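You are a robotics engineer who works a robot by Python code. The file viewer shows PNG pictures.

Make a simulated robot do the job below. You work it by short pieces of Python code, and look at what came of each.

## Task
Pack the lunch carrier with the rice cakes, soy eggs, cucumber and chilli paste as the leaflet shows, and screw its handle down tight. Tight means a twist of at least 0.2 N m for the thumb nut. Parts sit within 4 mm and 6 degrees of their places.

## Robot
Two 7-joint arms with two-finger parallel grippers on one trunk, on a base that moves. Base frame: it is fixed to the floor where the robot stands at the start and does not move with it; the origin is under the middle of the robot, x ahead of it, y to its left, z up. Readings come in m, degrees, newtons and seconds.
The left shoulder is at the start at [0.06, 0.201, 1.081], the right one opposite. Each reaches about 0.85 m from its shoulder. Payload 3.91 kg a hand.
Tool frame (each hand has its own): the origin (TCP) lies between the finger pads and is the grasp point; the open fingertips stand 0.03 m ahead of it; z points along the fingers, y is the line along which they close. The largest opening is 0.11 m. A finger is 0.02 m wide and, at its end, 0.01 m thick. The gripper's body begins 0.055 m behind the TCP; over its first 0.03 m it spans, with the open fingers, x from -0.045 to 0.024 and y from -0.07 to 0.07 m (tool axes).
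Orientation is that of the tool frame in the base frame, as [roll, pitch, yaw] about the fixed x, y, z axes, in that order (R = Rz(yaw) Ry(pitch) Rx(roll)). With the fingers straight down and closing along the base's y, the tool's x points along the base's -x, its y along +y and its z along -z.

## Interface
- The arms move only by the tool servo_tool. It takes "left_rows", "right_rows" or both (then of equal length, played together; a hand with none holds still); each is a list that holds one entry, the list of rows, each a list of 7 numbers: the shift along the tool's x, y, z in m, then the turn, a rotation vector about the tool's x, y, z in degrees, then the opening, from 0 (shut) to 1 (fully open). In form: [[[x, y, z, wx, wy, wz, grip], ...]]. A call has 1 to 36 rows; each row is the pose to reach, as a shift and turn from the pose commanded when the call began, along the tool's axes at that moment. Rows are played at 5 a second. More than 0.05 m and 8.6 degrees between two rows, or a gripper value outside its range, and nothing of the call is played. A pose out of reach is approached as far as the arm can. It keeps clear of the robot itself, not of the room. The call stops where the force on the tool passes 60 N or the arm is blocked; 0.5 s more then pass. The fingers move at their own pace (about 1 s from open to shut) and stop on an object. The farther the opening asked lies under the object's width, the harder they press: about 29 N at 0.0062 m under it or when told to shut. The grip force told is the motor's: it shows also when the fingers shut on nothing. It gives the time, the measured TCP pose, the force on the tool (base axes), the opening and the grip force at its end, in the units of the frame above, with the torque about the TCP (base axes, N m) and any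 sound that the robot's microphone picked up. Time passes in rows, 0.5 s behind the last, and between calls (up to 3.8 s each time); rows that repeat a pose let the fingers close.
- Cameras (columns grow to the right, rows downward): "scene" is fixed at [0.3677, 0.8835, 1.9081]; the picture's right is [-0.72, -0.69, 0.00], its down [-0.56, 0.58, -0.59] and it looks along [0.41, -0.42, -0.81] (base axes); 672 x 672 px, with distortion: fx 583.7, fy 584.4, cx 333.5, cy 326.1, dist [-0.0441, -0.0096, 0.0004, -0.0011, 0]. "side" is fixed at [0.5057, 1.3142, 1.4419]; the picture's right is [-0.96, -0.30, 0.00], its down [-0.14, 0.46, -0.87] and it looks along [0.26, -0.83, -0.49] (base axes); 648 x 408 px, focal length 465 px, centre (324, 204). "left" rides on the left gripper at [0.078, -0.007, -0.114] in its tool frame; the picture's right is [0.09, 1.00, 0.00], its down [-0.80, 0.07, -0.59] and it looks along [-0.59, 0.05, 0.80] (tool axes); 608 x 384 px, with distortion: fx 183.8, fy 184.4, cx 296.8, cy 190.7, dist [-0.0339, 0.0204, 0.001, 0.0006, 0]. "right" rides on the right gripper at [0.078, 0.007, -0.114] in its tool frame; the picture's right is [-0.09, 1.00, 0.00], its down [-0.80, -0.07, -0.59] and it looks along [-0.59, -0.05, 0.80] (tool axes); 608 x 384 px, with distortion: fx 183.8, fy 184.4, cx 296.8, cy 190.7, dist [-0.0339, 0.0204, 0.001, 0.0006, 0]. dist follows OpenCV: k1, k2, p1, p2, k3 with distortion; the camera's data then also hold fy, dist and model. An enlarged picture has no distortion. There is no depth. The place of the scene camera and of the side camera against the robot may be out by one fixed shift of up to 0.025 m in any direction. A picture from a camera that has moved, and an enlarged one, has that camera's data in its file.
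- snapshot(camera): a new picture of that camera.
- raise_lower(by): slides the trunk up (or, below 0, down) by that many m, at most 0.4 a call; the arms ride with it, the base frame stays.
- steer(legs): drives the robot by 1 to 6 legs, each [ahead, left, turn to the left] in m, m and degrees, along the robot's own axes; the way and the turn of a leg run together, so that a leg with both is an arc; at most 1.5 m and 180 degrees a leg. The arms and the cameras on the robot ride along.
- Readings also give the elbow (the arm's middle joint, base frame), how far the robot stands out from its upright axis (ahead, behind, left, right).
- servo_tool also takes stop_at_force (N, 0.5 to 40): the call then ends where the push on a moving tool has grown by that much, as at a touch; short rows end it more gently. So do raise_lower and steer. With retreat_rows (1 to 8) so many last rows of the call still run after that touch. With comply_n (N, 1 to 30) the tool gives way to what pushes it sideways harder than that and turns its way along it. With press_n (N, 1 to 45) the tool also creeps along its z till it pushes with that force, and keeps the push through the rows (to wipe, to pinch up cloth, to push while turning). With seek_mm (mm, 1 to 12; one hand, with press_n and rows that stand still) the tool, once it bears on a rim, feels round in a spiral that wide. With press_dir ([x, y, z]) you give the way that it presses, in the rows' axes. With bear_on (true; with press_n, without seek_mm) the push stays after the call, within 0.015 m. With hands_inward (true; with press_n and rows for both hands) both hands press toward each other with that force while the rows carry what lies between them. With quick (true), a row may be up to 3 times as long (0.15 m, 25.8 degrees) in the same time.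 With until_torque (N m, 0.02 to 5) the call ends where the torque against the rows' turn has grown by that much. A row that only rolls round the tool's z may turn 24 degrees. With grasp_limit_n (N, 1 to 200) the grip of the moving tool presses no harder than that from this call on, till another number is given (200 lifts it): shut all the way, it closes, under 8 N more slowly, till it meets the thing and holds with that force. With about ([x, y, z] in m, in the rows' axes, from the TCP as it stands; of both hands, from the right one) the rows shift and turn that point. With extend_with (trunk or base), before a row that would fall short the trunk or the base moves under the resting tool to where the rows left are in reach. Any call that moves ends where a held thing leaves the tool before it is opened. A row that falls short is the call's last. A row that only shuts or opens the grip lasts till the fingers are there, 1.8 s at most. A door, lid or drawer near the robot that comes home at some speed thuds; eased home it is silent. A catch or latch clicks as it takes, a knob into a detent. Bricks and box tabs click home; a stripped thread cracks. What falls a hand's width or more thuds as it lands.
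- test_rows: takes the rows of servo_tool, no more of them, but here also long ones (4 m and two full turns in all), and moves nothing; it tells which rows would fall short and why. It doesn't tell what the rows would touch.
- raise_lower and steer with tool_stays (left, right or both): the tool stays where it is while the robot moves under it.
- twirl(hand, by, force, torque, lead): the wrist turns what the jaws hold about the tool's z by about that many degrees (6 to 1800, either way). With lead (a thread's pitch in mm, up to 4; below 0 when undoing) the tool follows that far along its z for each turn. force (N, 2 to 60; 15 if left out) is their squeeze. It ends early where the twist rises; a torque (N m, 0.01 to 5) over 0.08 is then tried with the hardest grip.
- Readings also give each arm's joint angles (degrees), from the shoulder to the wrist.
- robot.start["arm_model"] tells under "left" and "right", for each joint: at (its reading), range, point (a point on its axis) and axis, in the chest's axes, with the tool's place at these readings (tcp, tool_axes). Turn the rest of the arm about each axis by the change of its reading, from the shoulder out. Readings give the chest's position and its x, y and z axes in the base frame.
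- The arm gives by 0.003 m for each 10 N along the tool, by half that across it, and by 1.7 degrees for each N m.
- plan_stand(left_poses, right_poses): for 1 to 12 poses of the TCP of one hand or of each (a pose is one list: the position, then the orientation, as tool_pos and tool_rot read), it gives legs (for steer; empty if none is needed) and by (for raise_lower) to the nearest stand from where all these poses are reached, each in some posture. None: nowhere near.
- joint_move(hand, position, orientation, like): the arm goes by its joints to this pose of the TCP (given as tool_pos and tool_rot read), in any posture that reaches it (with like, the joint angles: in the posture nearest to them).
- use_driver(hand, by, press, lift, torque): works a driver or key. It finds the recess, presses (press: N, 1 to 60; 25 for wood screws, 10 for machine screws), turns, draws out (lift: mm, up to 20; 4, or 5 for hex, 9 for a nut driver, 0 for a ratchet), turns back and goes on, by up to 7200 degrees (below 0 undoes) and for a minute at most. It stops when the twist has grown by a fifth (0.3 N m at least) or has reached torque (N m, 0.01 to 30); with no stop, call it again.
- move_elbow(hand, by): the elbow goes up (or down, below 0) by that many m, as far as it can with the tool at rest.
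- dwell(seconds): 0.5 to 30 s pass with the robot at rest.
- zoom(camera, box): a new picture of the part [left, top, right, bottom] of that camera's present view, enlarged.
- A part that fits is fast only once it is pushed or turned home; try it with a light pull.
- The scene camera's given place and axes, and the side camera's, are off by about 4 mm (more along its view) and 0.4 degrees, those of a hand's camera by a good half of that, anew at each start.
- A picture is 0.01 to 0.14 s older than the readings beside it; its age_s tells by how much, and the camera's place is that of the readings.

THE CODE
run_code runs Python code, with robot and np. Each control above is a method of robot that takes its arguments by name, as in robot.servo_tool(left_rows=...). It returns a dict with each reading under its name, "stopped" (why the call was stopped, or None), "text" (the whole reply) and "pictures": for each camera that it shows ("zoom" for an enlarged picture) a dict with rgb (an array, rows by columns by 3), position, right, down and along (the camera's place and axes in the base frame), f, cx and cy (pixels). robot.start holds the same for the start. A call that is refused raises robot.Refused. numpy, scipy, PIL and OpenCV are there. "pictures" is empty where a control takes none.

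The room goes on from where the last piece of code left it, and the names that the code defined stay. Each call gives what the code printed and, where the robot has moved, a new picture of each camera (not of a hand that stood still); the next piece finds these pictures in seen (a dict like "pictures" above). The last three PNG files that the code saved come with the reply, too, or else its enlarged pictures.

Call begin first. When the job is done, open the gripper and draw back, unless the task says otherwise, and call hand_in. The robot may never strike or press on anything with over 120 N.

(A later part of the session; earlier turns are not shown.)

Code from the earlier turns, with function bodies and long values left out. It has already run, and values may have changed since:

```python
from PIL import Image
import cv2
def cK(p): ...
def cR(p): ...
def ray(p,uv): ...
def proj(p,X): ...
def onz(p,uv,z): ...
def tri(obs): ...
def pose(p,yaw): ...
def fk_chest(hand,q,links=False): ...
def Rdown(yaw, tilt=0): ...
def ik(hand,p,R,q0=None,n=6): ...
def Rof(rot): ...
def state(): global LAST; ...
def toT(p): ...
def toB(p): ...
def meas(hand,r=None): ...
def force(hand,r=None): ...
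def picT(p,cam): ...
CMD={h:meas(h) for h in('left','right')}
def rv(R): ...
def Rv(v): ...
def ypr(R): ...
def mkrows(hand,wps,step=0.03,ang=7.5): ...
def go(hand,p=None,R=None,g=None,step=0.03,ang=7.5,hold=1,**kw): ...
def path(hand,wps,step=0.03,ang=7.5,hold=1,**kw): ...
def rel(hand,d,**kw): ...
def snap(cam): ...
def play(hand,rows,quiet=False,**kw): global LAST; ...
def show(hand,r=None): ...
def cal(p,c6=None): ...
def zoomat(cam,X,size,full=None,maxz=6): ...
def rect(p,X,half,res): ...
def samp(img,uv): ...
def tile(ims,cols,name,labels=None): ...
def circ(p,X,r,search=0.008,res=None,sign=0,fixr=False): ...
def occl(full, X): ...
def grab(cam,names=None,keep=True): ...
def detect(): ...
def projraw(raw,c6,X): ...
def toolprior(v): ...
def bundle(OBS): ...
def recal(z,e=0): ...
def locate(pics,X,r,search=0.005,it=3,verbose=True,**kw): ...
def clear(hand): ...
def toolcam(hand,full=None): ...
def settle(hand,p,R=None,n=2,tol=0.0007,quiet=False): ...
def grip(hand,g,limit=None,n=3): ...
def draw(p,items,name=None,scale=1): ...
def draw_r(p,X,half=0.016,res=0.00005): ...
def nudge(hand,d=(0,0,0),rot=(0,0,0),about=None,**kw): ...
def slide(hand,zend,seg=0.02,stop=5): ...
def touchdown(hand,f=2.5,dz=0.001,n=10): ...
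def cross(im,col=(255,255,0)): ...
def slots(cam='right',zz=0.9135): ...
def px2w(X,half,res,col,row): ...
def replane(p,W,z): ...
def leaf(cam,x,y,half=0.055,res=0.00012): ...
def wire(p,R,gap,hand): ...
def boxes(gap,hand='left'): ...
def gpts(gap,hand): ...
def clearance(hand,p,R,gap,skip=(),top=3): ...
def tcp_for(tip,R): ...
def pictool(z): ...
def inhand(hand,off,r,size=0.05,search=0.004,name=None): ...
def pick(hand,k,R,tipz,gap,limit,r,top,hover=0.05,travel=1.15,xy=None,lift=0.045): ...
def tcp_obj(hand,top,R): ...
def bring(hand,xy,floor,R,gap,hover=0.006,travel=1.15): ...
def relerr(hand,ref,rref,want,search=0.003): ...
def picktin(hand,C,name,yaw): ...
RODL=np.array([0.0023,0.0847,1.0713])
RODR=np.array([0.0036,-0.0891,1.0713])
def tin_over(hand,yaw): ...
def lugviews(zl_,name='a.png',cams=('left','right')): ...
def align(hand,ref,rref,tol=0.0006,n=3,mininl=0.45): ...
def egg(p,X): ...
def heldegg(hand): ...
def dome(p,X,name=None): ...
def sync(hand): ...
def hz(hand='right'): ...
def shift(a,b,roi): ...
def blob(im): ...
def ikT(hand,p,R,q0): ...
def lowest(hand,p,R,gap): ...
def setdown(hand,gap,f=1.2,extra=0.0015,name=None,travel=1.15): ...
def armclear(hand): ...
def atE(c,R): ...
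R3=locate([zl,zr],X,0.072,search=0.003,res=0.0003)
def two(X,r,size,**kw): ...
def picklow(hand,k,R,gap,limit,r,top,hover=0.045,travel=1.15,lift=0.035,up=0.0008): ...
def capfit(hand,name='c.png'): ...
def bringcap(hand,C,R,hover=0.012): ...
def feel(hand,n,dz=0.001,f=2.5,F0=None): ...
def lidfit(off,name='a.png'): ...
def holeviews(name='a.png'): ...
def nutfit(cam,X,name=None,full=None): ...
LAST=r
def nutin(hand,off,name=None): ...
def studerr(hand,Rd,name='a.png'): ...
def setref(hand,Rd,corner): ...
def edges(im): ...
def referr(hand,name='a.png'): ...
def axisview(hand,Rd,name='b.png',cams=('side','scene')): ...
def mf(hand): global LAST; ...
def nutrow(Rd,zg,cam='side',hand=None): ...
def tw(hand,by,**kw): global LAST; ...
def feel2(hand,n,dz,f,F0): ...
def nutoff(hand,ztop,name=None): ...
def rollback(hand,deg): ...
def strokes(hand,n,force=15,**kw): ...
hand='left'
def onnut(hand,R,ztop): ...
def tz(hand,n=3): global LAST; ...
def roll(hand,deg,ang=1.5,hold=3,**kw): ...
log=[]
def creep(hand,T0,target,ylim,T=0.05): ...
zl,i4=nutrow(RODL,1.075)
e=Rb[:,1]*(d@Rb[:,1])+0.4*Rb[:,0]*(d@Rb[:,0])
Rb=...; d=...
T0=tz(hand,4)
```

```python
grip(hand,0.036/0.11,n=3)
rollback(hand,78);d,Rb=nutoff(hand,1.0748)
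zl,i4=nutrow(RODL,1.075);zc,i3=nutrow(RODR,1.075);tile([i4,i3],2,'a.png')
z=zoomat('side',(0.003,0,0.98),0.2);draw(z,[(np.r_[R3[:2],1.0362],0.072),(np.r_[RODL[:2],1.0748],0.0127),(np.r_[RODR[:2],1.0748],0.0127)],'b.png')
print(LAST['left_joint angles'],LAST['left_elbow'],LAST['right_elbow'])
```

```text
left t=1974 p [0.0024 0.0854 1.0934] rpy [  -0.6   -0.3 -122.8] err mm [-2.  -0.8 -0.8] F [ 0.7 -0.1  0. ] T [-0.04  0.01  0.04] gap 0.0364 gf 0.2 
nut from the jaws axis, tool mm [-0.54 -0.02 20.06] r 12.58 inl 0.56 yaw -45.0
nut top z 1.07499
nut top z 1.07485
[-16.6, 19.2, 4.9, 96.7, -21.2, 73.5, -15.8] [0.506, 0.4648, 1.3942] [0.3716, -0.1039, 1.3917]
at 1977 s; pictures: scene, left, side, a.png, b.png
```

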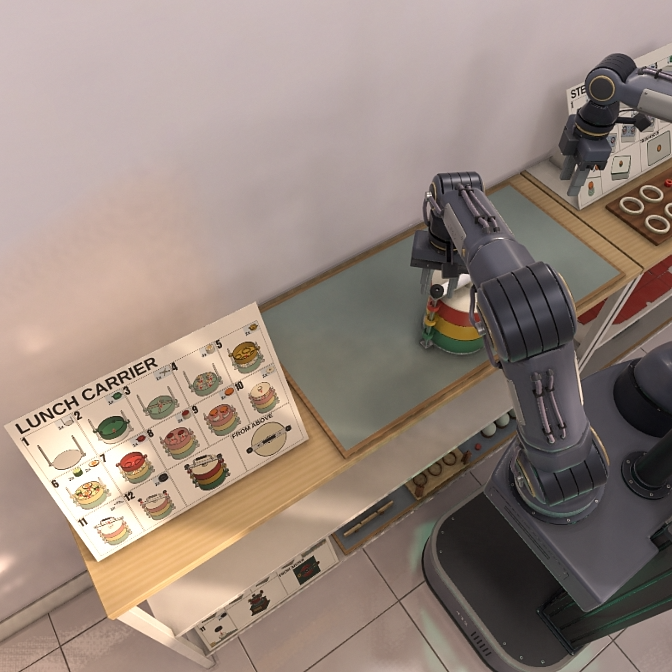

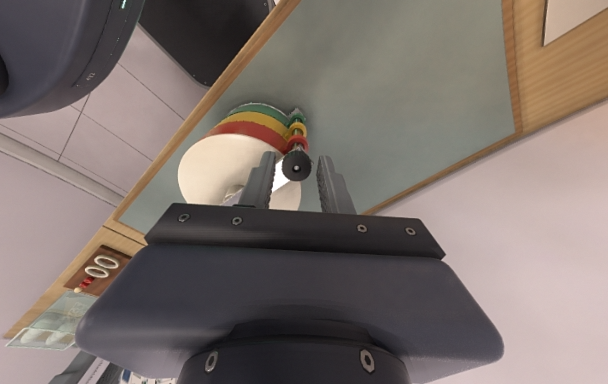

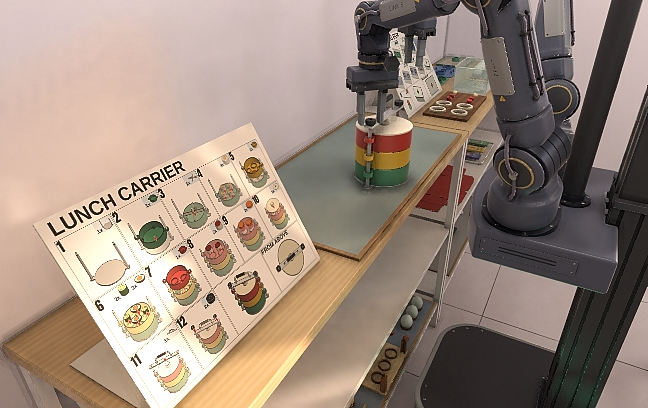

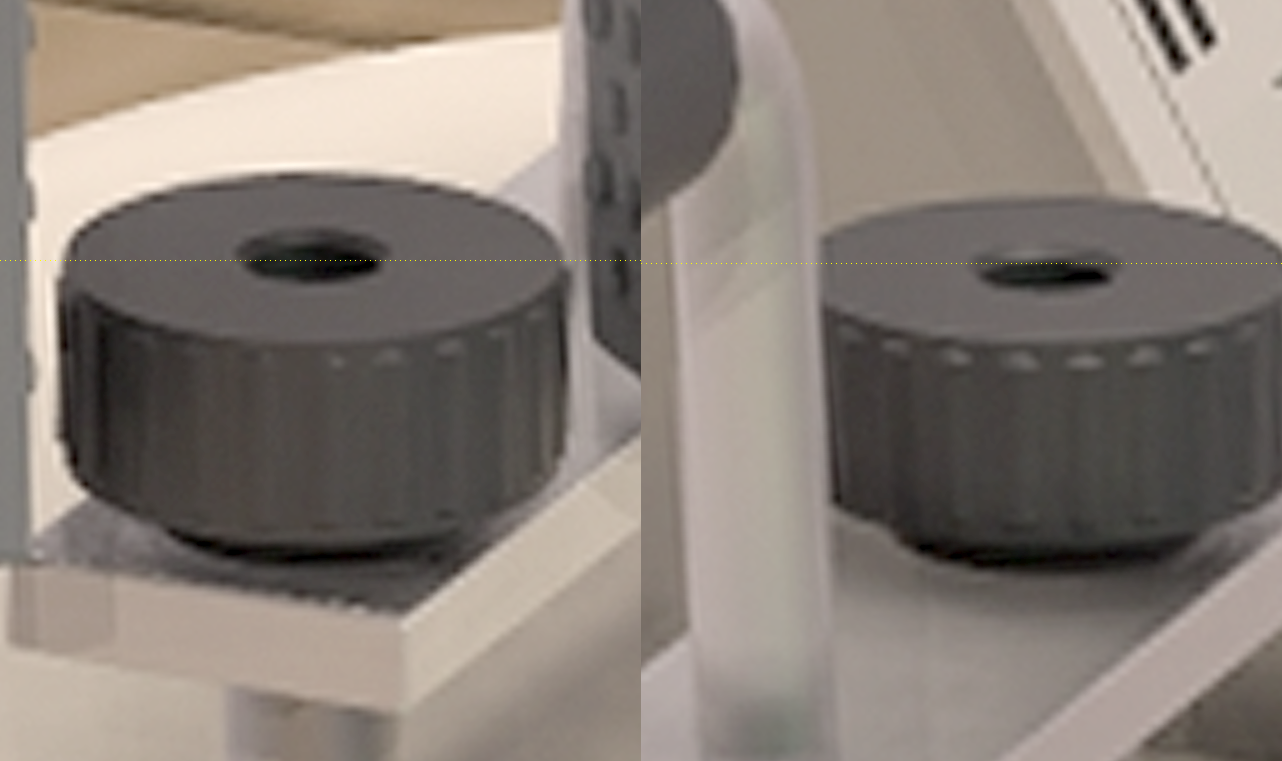

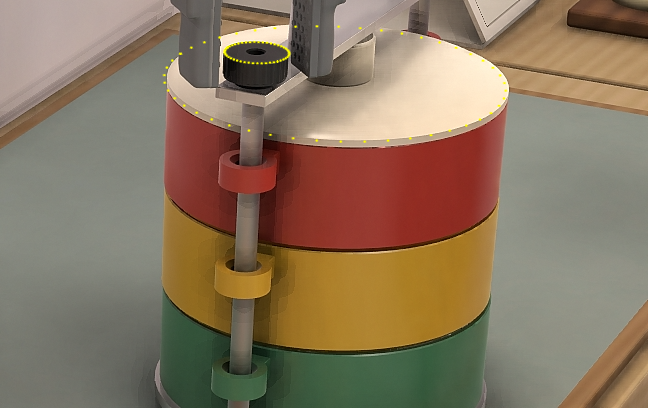

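```python
RODR0=RODR.copy();RODL0=RODL.copy()
RODR=RODR.copy();RODR[0]=0.0002;RODR[1]=-0.0890
sync('right')
onnut('right',Rdown(90),1.0745)
print(clear('left'),clear('right'))
grip('right',0.0,limit=12,n=6);print(mf('right'))
```

```text
settled [ 0.0006 -0.0892  1.1118] [-0.1  -0.23 90.02] off mm [ 0.1 -0.2 -0.2]
nut from the jaws axis, tool mm [ 0.95  0.63 37.25] r 12.48 inl 0.62 yaw 90.1
right t=1985 p [ 0.0004 -0.0882  1.0932] rpy [-0.1 -0.2 89.9] err mm [ 1.4  1.5 -0.7] F [0.3 0.5 0. ] T [-0.02 -0.    0.02] gap 0.0367 gf 0.1 
nut from the jaws axis, tool mm [ 1.43  0.67 18.64] r 12.41 inl 0.59 yaw 90.1
nut from the jaws axis, tool mm [ 0.28 -0.21 18.54] r 12.45 inl 0.58 yaw 90.0
(array([-0.257 ,  0.2295,  1.3922]), array([0.0036, 0.0845, 1.3004]), array([0.0014, 0.0857, 1.0954])) (array([-0.2141, -0.3042,  1.3806]), array([-0.0032, -0.0894,  1.2983]), array([-0.0025, -0.0888,  1.0933]))
right t=1988 p [-0.0009 -0.0887  1.0938] rpy [ 0.  -0.2 89.9] err mm [ 0.6  1.5 -0.1] F [0.9 0.5 0.8] T [ 0.   -0.02 -0.03] gap 0.0237 gf 10.7 
[0.7954 0.1049 0.16  ]
at 1990 s; pictures: scene, right, side, b.png
```

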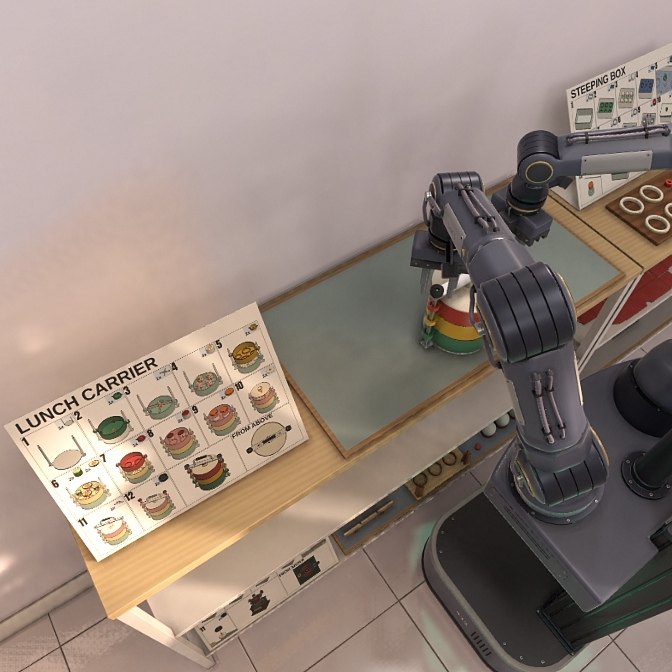

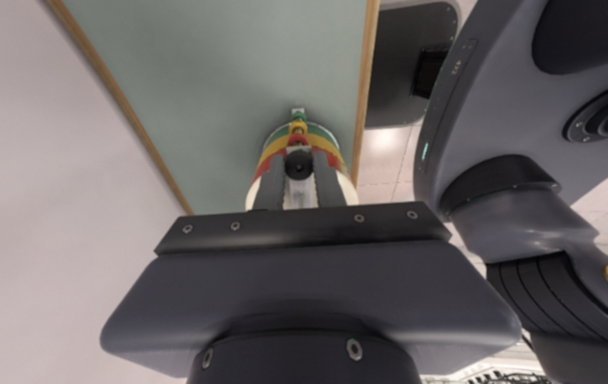

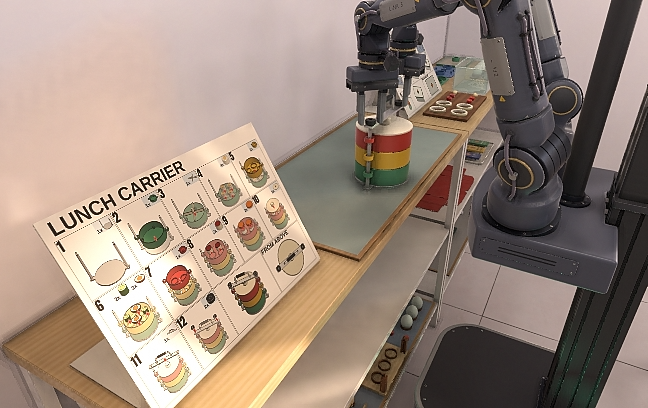

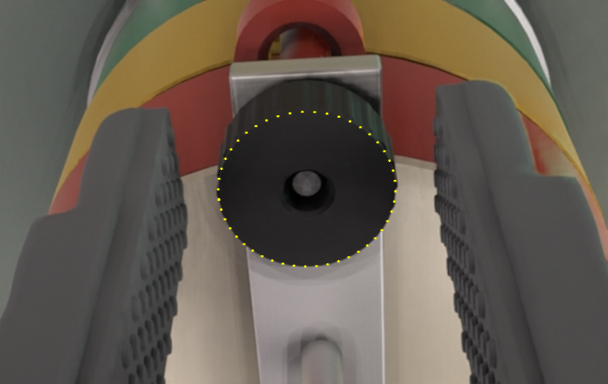

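```python
hand='left'
def creep2(hand,T0,target,ylim,st=6.0,n=16):
    other='right' if hand=='left' else 'left';Ts=[]
    for k in range(n):
        r=roll(hand,st,ang=1.5,hold=1);T=tz(hand,3)-T0;y=ypr(meas(hand)[1])[2];Ts.append(T)
        print('yaw %.1f T %.3f'%(y,T),'F',np.round(force(hand)[0],1),'other F',np.round(force(other)[0],1))
        if r['stopped'] or T>target or y<ylim: break
        if len(Ts)>2 and T<max(Ts)-0.08: print('twist fell');break
        if T>target-0.05 or (len(Ts)>1 and T-Ts[-2]>0.05): st=min(st,3.0)
    return T
d,Rb=nutoff(hand,1.0748)
T0=tz(hand,6);print('T0',T0)
grip(hand,0.0,limit=200,n=5)
T=creep2(hand,T0,0.31,-132)
```

```text
nut from the jaws axis, tool mm [-0.77 -0.26 20.45] r 12.57 inl 0.56 yaw -45.0
T0 0.011666666666666665
left t=1994 p [0.0029 0.085  1.0937] rpy [ -0.3   0.3 -45. ] err mm [-1.5 -1.2 -0.5] F [-1.2 -0.   0.3] T [ 0.01 -0.01  0.01] gap 0.0231 gf 28.7 
yaw -50.6 T 0.155 F [-1.1 -2.7 -0.5] other F [0.1 1.6 0.2]
yaw -56.8 T 0.172 F [-1.5 -0.8  0.1] other F [-0.8  0.5  0.1]
yaw -62.7 T 0.162 F [1.5 2.  0.4] other F [-2.   0.6  0.1]
yaw -68.8 T 0.108 F [0.9 0.3 0.4] other F [-0.8  0.2  0.2]
yaw -74.7 T 0.152 F [ 0.2  3.1 -0.3] other F [ 0.1 -0.9  0.1]
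yaw -80.7 T 0.122 F [ 2.4  1.7 -0.2] other F [-0.7 -1.4 -0.1]
yaw -86.7 T 0.088 F [ 0.3 -1.2  0.7] other F [-0.6 -0.1  0.4]
twist fell
at 2013 s; pictures: scene, left, side, 2889_zoom.png
```

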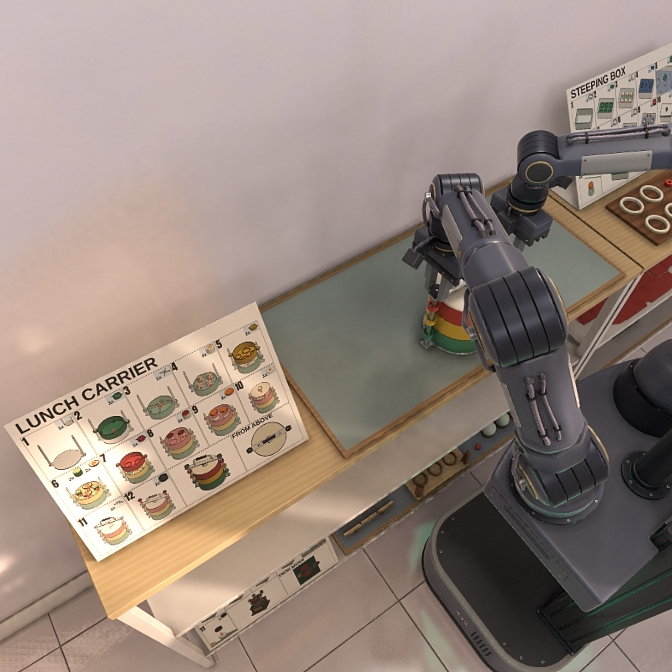

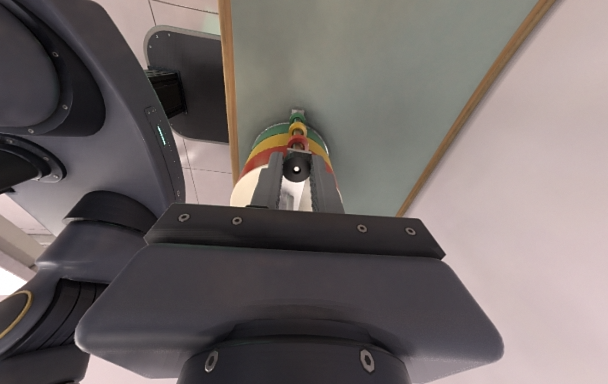

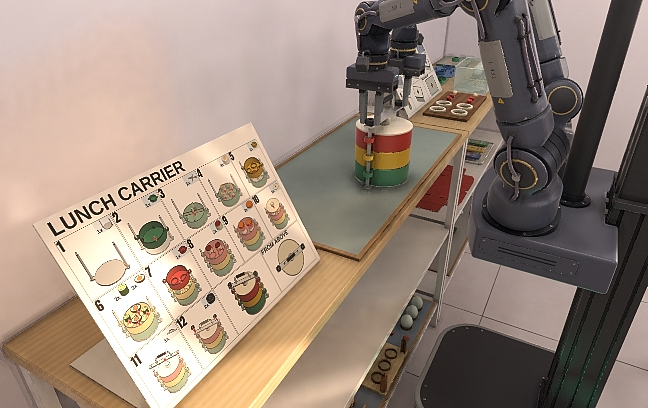

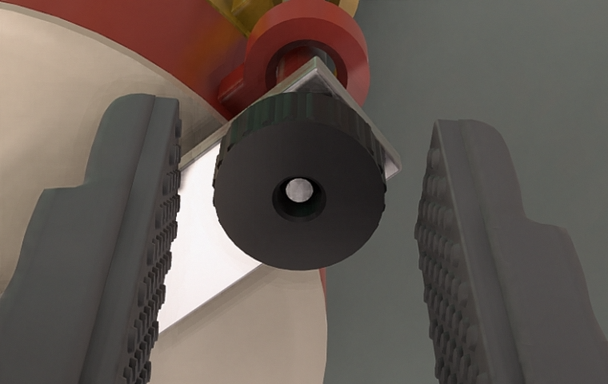

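```python
def ribs(hand,ztop=1.0748):
    full=cal(snap(hand));p2,R2=pictool(full);dep=toolcam(hand,full)[0][2]-ztop
    X=p2+R2@np.array([0,0,0.0195]);z=zoomat(hand,X,0.03,full,maxz=9);b=circ(z,X,0.0127,0.003,res=0.00012,fixr=True);C=b[0]
    an=np.radians(np.arange(-60,60.01,0.2));hh=np.arange(0.002,-0.012,-0.00007)
    ex=R2[:,0]*[1,1,0];ex/=np.linalg.norm(ex);ey=np.cross([0,0,1],ex)
    P=C+0.0127*(np.cos(an)[None,:,None]*ex+np.sin(an)[None,:,None]*ey)+hh[:,None,None]*np.array([0,0,1.])
    uv=proj(z,P.reshape(-1,3)).reshape(len(hh),len(an),2).astype(np.float32)-0.5
    im=cv2.remap(z['rgb'],uv[...,0],uv[...,1],cv2.INTER_CUBIC).astype(float);g=im.mean(2)
    lo,hi=np.percentile(g[40:150,100:500],[1,99]);out=np.clip((im-lo)/(hi-lo)*220+15,0,255).astype(np.uint8)
    pr=g[50:140].mean(0);pr=pr-cv2.GaussianBlur(pr[None].astype(np.float32),(0,0),40)[0];w=np.hanning(401)
    sp={n:np.sum(pr[100:501]*w*np.exp(-1j*n*an[100:501])) for n in(16,18,20,22,24,26,28,30,32,36)}
    return out,sp,ypr(R2)[2]
ims=[]
o,sp,y=ribs(hand);ims.append(o);print({n:round(abs(v)) for n,v in sp.items()});n_=max(sp,key=lambda n:abs(sp[n]));print(n_,'yaw %.1f rib phase deg %.2f'%(y,-np.degrees(np.angle(sp[n_]))/n_))
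for k in range(2):
    r=roll(hand,5,ang=1.5,hold=0);print('T at end',force(hand)[1][2]-T0,[round(tz(hand,1)-T0,2) for i in range(4)])
    o,sp,y=ribs(hand);ims.append(o);print('yaw %.1f rib phase deg %.2f'%(y,-np.degrees(np.angle(sp[n_]))/n_))
tile(ims,1,'a.png')
```

```text
{16: 101, 18: 173, 20: 224, 22: 218, 24: 159, 26: 113, 28: 117, 30: 108, 32: 69, 36: 3}
20 yaw -86.8 rib phase deg 0.97
T at end 0.43833333333333335 [0.22, 0.14, 0.11, 0.13]
yaw -91.7 rib phase deg 5.05
T at end 0.28833333333333333 [0.19, 0.11, 0.09, 0.16]
yaw -96.9 rib phase deg -8.74
at 2019 s; pictures: scene, left, side, a.png
```

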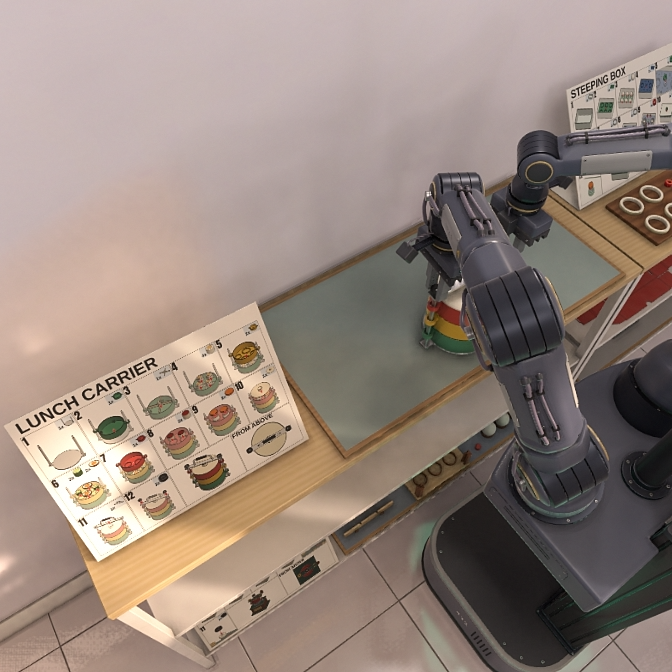

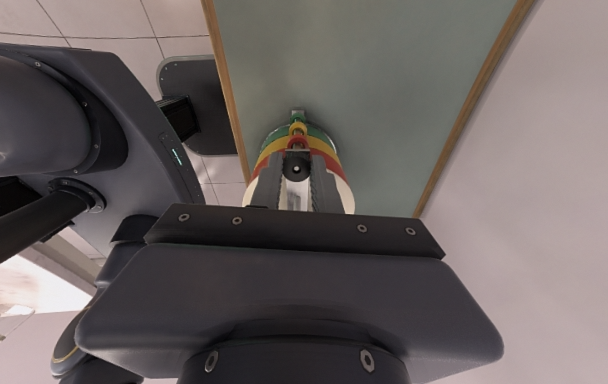

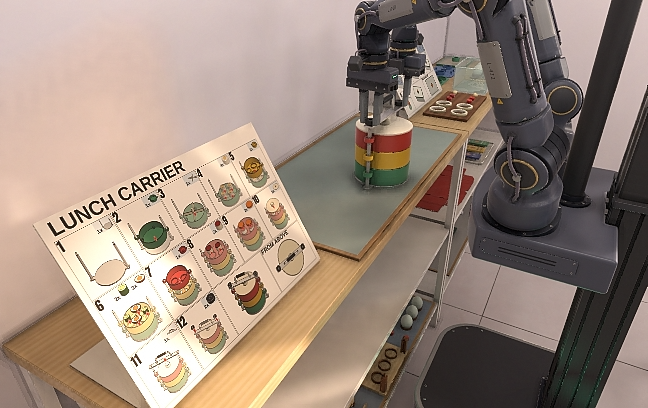

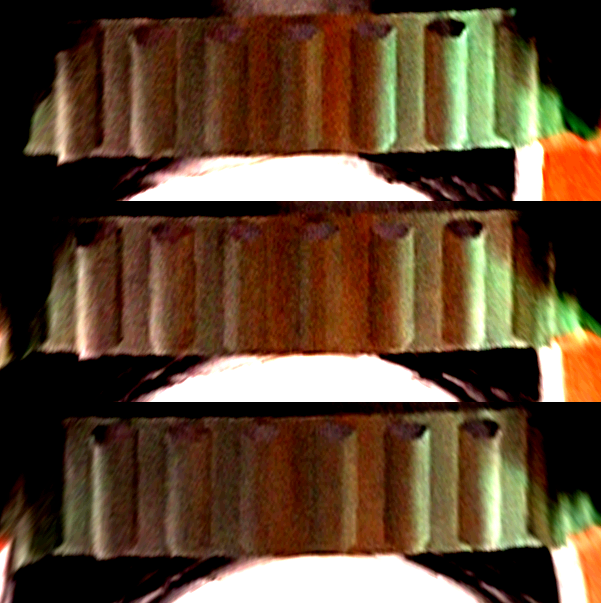

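```python
def ribsetup(hand):
    full=cal(snap(hand));p2,R2=pictool(full)
    X=p2+R2@np.array([0,0,0.0195]);z=zoomat(hand,X,0.03,full,maxz=9);b=circ(z,X,0.0127,0.003,res=0.00012,fixr=True)
    o=R2.T@(b[0]-p2);o[1]=-0.00075 if hand=='left' else 0.0003
    c=proj(full,p2+R2@(o+[0.006,0,0.003]));box=[int(c[0]-30),int(c[1]-19),int(c[0]+30),int(c[1]+19)]
    z=cal(picT(robot.zoom(camera=hand,box=box)['pictures']['zoom'],hand));p2,R2=pictool(z) if False else (p2,R2)
    an=np.radians(np.arange(-45,45.01,0.1));hh=np.arange(-0.001,0.011,0.00007)
    P=np.stack([0.0127*np.cos(an)[None]+0*hh[:,None],0.0127*np.sin(an)[None]+0*hh[:,None],hh[:,None]+0*an[None]],-1)+o
    # the picture's own pose may differ by reading noise from the full one: use the camera-fixed relation
    Pc=(p2+P.reshape(-1,3)@R2.T-full['position'])@np.c_[full['right'],full['down'],full['along']]
    W=z['position']+Pc@np.c_[z['right'],z['down'],z['along']].T
    uv=proj(z,W).reshape(len(hh),len(an),2).astype(np.float32)-0.5
    return dict(box=box,uv=uv,an=an)
def ribimg(hand,S):
    z=robot.zoom(camera=hand,box=S['box'])['pictures']['zoom']['rgb']
    im=cv2.remap(z,S['uv'][...,0],S['uv'][...,1],cv2.INTER_CUBIC).astype(np.float32);g=im.mean(2)
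    lo,hi=np.percentile(g[30:140,150:750],[1,99]);out=np.clip((im-lo)/(hi-lo)*220+15,0,255).astype(np.uint8)
    pr=cv2.GaussianBlur(im[45:135].mean(0)[None],(0,0),3)[0];pr=np.gradient(pr,axis=0)
    return out,pr
def ribshift(a,b,m=72):
    s=[np.sum(a[170:730]*b[170+k:730+k])/np.sqrt(np.sum(a[170:730]**2)*np.sum(b[170+k:730+k]**2)) for k in range(-m,m+1)];k=int(np.argmax(s));return (k-m)*0.1,s[k]
print('resting twist now',[round(tz(hand,3)-T0,3) for i in range(3)])
S=ribsetup(hand);o,pa=ribimg(hand,S);ims=[o]
for k in range(6):
    r=roll(hand,1.0,ang=0.5,hold=0);Ts=[round(force(hand)[1][2]-T0,2)]+[round(tz(hand,1)-T0,2) for i in range(6)]
    o,pb=ribimg(hand,S);ims.append(o);print('yaw %.1f'%ypr(meas(hand)[1])[2],'twist',[float(t) for t in Ts],'slip deg %.1f (%.2f)'%ribshift(pa,pb));pa=pb
tile(ims[::2],1,'a.png')
```

```text
resting twist now [0.065, 0.098, 0.068]
yaw -97.6 twist [0.37, 0.23, 0.14, 0.12, 0.12, 0.13, 0.14] slip deg 0.0 (0.93)
yaw -98.5 twist [0.37, 0.23, 0.16, 0.19, 0.14, 0.16, 0.16] slip deg -0.1 (0.89)
yaw -99.6 twist [0.39, 0.22, 0.17, 0.15, 0.16, 0.17, 0.13] slip deg -0.2 (0.98)
yaw -100.4 twist [0.33, 0.21, 0.18, 0.12, 0.12, 0.1, 0.13] slip deg -0.2 (0.90)
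yaw -101.8 twist [0.28, 0.21, 0.16, 0.14, 0.13, 0.13, 0.13] slip deg -0.3 (0.89)
yaw -102.8 twist [0.29, 0.18, 0.15, 0.13, 0.11, 0.15, 0.13] slip deg -0.3 (0.97)
at 2046 s; pictures: scene, left, side, a.png
```

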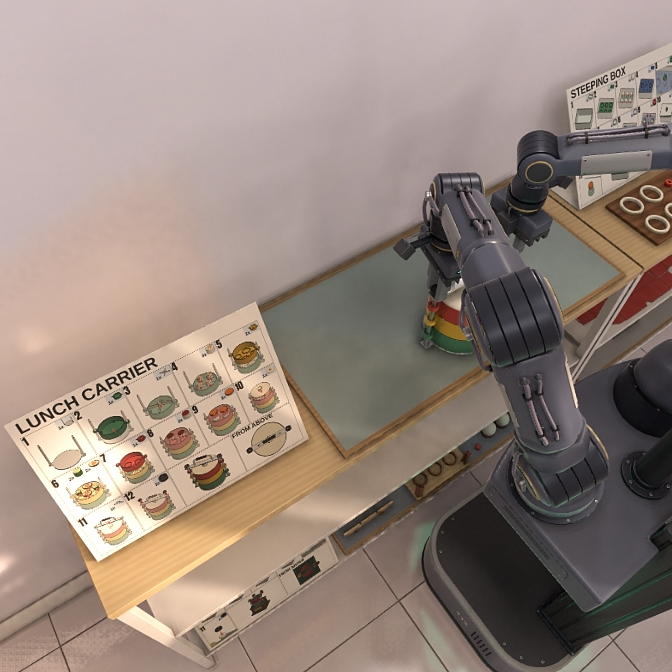

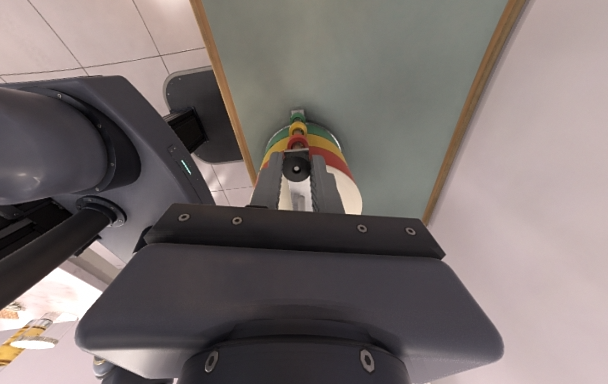

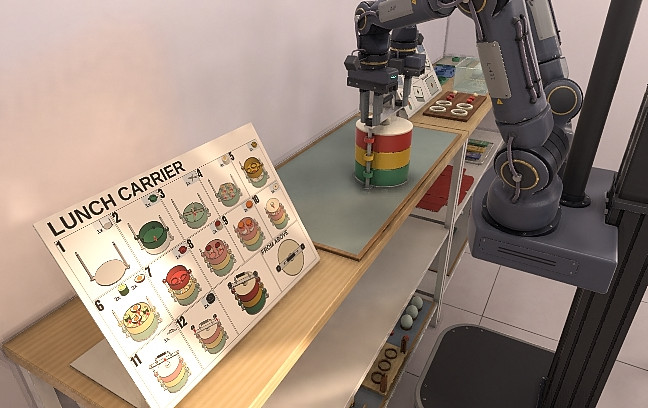

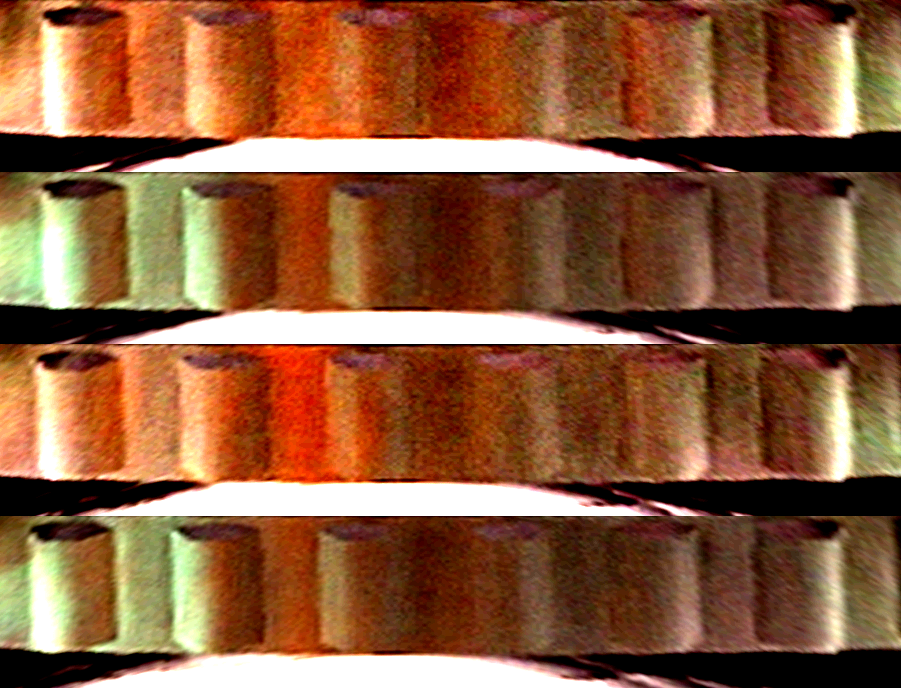

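```python
def ribshift(a,b,m=72):
    s=np.array([np.sum(a[170:730]*b[170+k:730+k])/np.sqrt(np.sum(a[170:730]**2)*np.sum(b[170+k:730+k]**2)) for k in range(-m,m+1)]);k=int(np.argmax(s[1:-1]))+1
    f=0.5*(s[k-1]-s[k+1])/(s[k-1]-2*s[k]+s[k+1]);return (k+f-m)*0.1,s[k]
def worldimg(hand):
    return robot.snapshot(camera=hand)['pictures'][hand]
def worldturn(a,b,base):
    """turn of the wrist between two raw pictures, from the mat's plane, with the pose of base"""
    ia=dict(base);ia['rgb']=a['rgb'];ib=dict(base);ib['rgb']=b['rgb']
    C=np.array([0.003,0.12,0.889]);res=0.001
    A=rect(ia,C,0.32,res).astype(np.float32).mean(2);B=rect(ib,C,0.32,res).astype(np.float32).mean(2)
    n=A.shape[0];g=-(np.arange(n)-(n-1)/2)*res;U,V=np.meshgrid(C[0]+g,C[1]+g,indexing='ij')
    uv=proj(base,np.c_[U.ravel(),V.ravel(),np.full(n*n,0.889)]).reshape(n,n,2)
    m=(uv[...,1]>6)&(uv[...,1]<195)&(uv[...,0]>6)&(uv[...,0]<600)&(U>-0.112)&(U<0.31)&~((uv[...,0]>235)&(uv[...,0]<385)&(uv[...,1]>95))
    A=cv2.GaussianBlur(A,(0,0),1.5);B=cv2.GaussianBlur(B,(0,0),1.5)
    W=np.eye(2,3,dtype=np.float32);cc,W=cv2.findTransformECC(A,B,W,cv2.MOTION_EUCLIDEAN,(3,60,1e-7),m.astype(np.uint8),1)
    return np.degrees(np.arctan2(W[1,0],W[0,0]))
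base=cal(snap(hand))
print('rest',round(tz(hand,3)-T0,3))
for k in range(3):
    o,p0_=ribimg(hand,S);w0=worldimg(hand)
    r=roll(hand,1.0,ang=0.5,hold=0);t1=r['time_s'];Ta=force(hand)[1][2]-T0
    rz=robot.zoom(camera=hand,box=S['box']);w1=robot.snapshot(camera=hand);t2=w1.get('time_s');w1=w1['pictures'][hand]
    im=cv2.remap(rz['pictures']['zoom']['rgb'],S['uv'][...,0],S['uv'][...,1],cv2.INTER_CUBIC).astype(np.float32);p1_=np.gradient(cv2.GaussianBlur(im[45:135].mean(0)[None],(0,0),3)[0],axis=0)
    Ts=[round(tz(hand,1)-T0,2) for i in range(6)]
    o,p2_=ribimg(hand,S);w2=worldimg(hand)
    print('t',t1,t2,'twist %.2f'%Ta,Ts,'| step: wrist %.2f slip %.2f'%(worldturn(w0,w1,base),ribshift(p0_,p1_)[0]),'| relaxing: wrist %.2f slip %.2f'%(worldturn(w1,w2,base),ribshift(p1_,p2_)[0]))
```

```text
rest 0.128
t 2047.9 None twist 0.35 [0.19, 0.21, 0.13, 0.15, 0.13, 0.15] | step: wrist -0.12 slip -0.02 | relaxing: wrist -0.74 slip -0.19
t 2051.6 None twist 0.36 [0.2, 0.15, 0.08, 0.15, 0.13, 0.14] | step: wrist -0.47 slip -0.32 | relaxing: wrist -0.39 slip -0.11
t 2055.2 None twist 0.40 [0.21, 0.17, 0.15, 0.18, 0.13, 0.15] | step: wrist -0.18 slip -0.05 | relaxing: wrist -0.66 slip -0.08
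at 2058 s; pictures: scene, side, 3035_zoom.png, 3038_zoom.png, 3046_zoom.png
```

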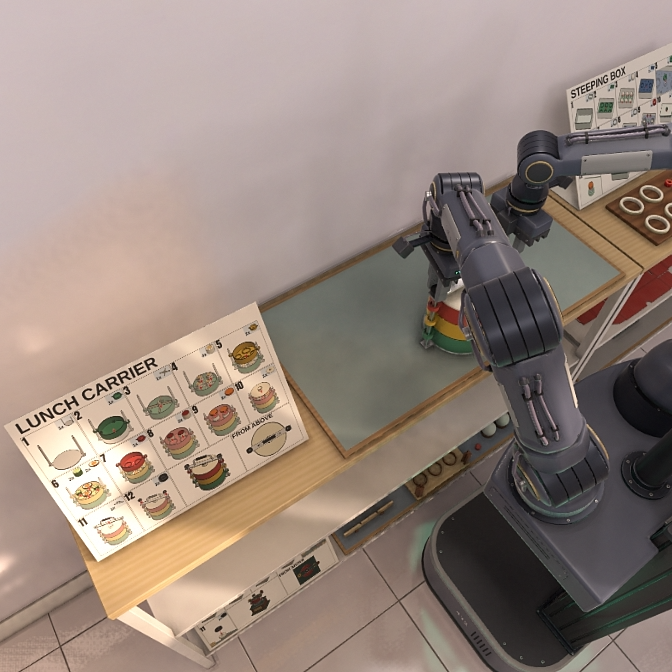

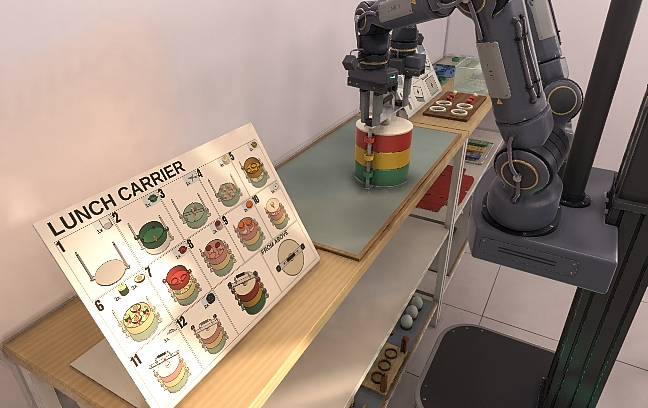

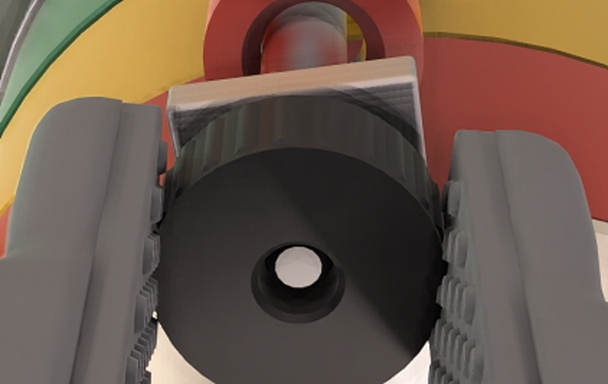

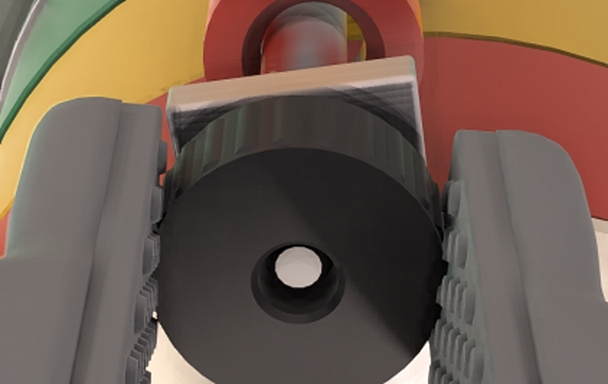

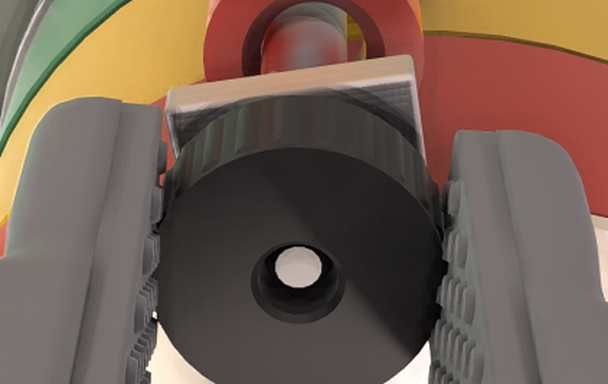

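```python
def sounds(r):
    for l in r['text'].split('\n'):
        if not l.startswith(('time_s','left_','right_','trunk travel','robot x','stands out','chest ','left joints allow','right joints allow')): print('   >>',l)
def held(hand,wait=2.5,n=8):
    global LAST
    LAST=robot.dwell(seconds=wait);sounds(LAST);T=[]
    for i in range(n):
        LAST=robot.dwell(seconds=0.5);sounds(LAST);T.append(force(hand)[1][2])
    return float(np.mean(T))
def slowturn(hand,deg,rate=0.2):
    Td=[]
    for i in range(int(round(deg/(rate*35)))):
        p_,R_=CMD[hand];r=go(hand,p_,R_@Rv((0,0,rate*35-1e-6)),ang=rate,hold=0,quiet=True);sounds(r);Td.append(round(float(force(hand)[1][2]),2))
        if r['stopped']: break
    return Td
print('held now %.3f'%held(hand,0.5))
for k in range(2):
    o,pa=ribimg(hand,S);Td=slowturn(hand,14);Th=held(hand);o,pb=ribimg(hand,S)
    print('yaw %.1f'%ypr(meas(hand)[1])[2],'turning',Td,'held %.3f'%Th,'slip %.1f (%.2f)'%ribshift(pa,pb),'F',np.round(force(hand)[0],1),np.round(force('right')[0],1))
```

```text
held now 0.140
yaw -119.6 turning [0.35, 0.22] held 0.160 slip -5.2 (0.91) F [ 0.9 -0.2 -0.6] [-1.5  0.1 -0.1]
yaw -133.8 turning [0.27, 0.19] held 0.086 slip 2.8 (0.67) F [ 0.8 -0.6 -0.9] [-0.9 -0.3 -0.1]
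at 2104 s; pictures: scene, left, side, 3070_zoom.png, 3071_zoom.png, 3083_zoom.png
```

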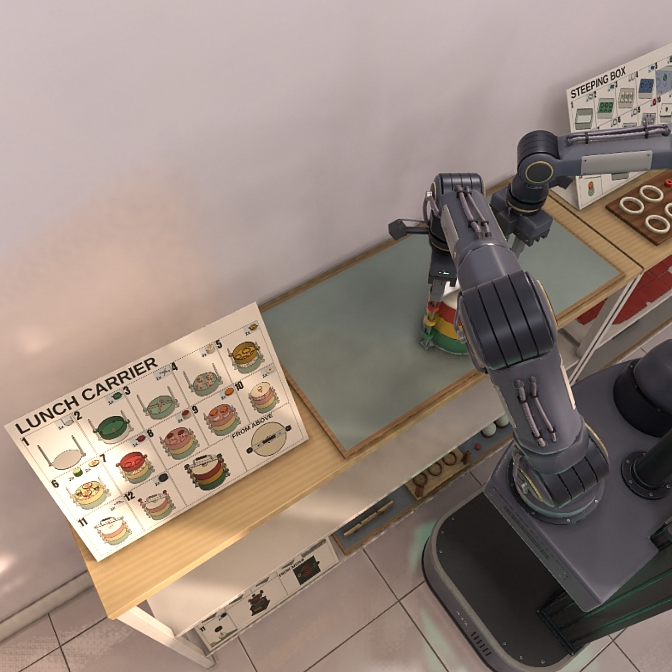

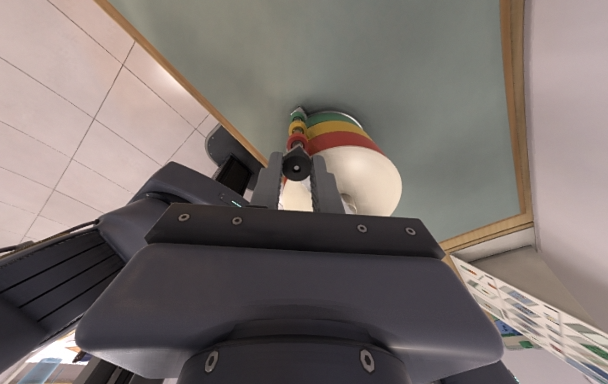

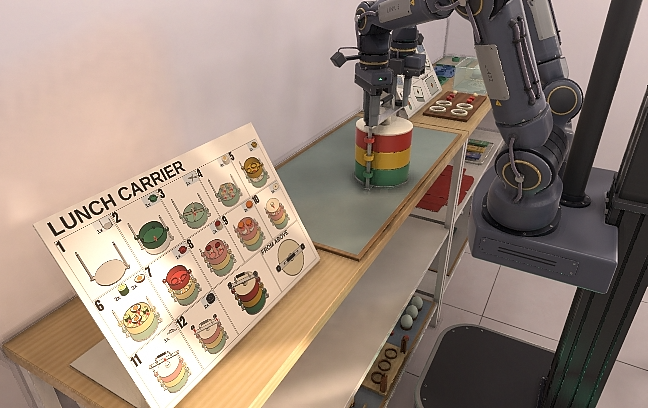

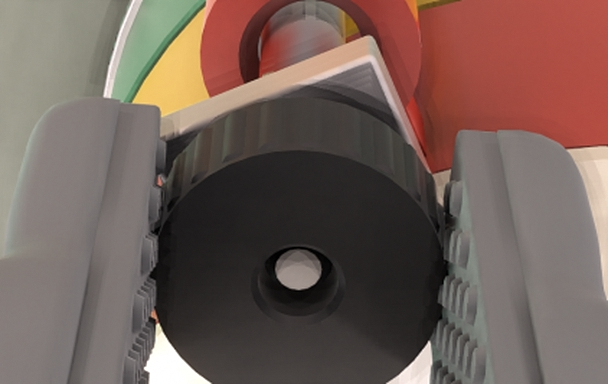

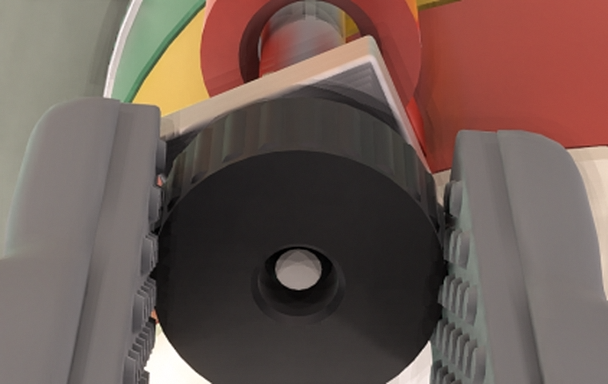

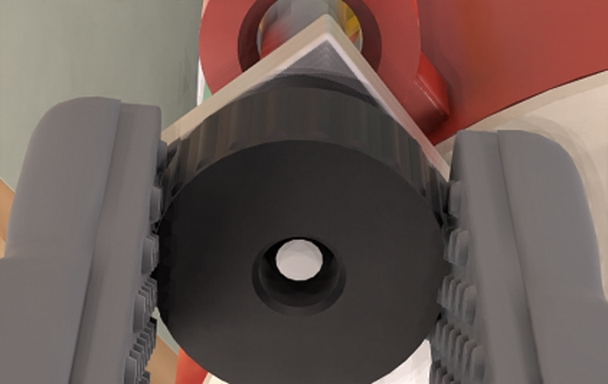

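```python
grip(hand,0.036/0.11,n=3)
rollback(hand,ypr(meas(hand)[1])[2]*-1-45);d,Rb=nutoff(hand,1.0748);show(hand)
zl,i4=nutrow(RODL,1.075)
e=Rb[:,1]*(d@Rb[:,1])+0.7*Rb[:,0]*(d@Rb[:,0]);dz=1.0932-toolcam(hand)[0][2]
r_=rel(hand,(0.8*e[0],0.8*e[1],dz),step=0.002,hold=3,stop_at_force=3);d,Rb=nutoff(hand,1.0748)
T0=held(hand,0.5,12);print('T0 %.3f'%T0)
grip(hand,0.0,limit=200,n=6)
S=ribsetup(hand);base=cal(snap(hand));o,pa=ribimg(hand,S);w0=worldimg(hand)
for k in range(14):
    p_,R_=CMD[hand];r=go(hand,p_,R_@Rv((0,0,0.15)),hold=0,quiet=True);sounds(r);Ta=force(hand)[1][2]-T0
    Th=held(hand,1.0,4)-T0
    o,pb=ribimg(hand,S);w1=worldimg(hand);w=-worldturn(w0,w1,base);s=-ribshift(pa,pb)[0]
    print('cmd %.2f twist %.2f held %.3f wrist %.2f slip %.2f nut %.2f'%(0.15*(k+1),Ta,Th,w,s,w-s))
Image.fromarray(i4).save('a.png')
```

```text
left t=2105 p [0.0026 0.086  1.0959] rpy [  -0.3   -0.1 -133.8] err mm [-1.8 -0.2  1.8] F [-0.2  0.3 -0.1] T [ 0.02 -0.05  0.01] gap 0.0357 gf 0.0 
nut from the jaws axis, tool mm [-0.89  0.73 20.33] r 12.55 inl 0.54 yaw -45.1
left t=2108 p [0.002  0.0851 1.0947] rpy [ -0.2   0.5 -45. ] err mm [-2.4 -1.1  0.6] F [-0.4 -0.5 -0.4] T [-0.01 -0.02  0.02] gap 0.0357 gf 0.1 
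nut top z 1.07491
left t=2109 p [0.0028 0.0853 1.0925] rpy [ -0.1   0.5 -45.2] err mm [-2.3 -1.   0.4] F [ 0.5 -0.9  1. ] T [ 0.04 -0.02  0.04] gap 0.0357 gf 0.1 
nut from the jaws axis, tool mm [-0.52 -0.49 17.61] r 12.56 inl 0.54 yaw -45.3
T0 -0.007
left t=2118 p [0.0024 0.085  1.0929] rpy [ -0.2   0.5 -45.2] err mm [-2.8 -1.3  0.8] F [-0.5 -1.1  0.6] T [-0.01  0.03 -0.03] gap 0.0236 gf 29.1 
cmd 0.15 twist 0.03 held 0.007 wrist -0.01 slip -0.02 nut 0.01
cmd 0.30 twist 0.02 held 0.015 wrist 0.03 slip -0.02 nut 0.05
cmd 0.45 twist 0.19 held 0.163 wrist 0.30 slip 0.07 nut 0.23
cmd 0.60 twist 0.15 held 0.110 wrist 0.35 slip 0.06 nut 0.29
cmd 0.75 twist 0.08 held 0.080 wrist 0.39 slip 0.06 nut 0.33
cmd 0.90 twist 0.07 held 0.073 wrist 0.40 slip 0.03 nut 0.37
cmd 1.05 twist 0.27 held 0.230 wrist 0.50 slip 0.06 nut 0.44
cmd 1.20 twist 0.22 held 0.195 wrist 0.55 slip 0.08 nut 0.47
cmd 1.35 twist 0.28 held 0.225 wrist 0.62 slip 0.12 nut 0.51
cmd 1.50 twist 0.23 held 0.210 wrist 0.67 slip 0.14 nut 0.54
cmd 1.65 twist 0.40 held 0.275 wrist 1.11 slip 0.48 nut 0.63
cmd 1.80 twist 0.27 held 0.263 wrist 1.13 slip 0.51 nut 0.61
cmd 1.95 twist 0.26 held 0.245 wrist 1.24 slip 0.57 nut 0.67
cmd 2.10 twist 0.28 held 0.278 wrist 1.26 slip 0.59 nut 0.67
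at 2165 s; pictures: scene, left, side, a.png
```

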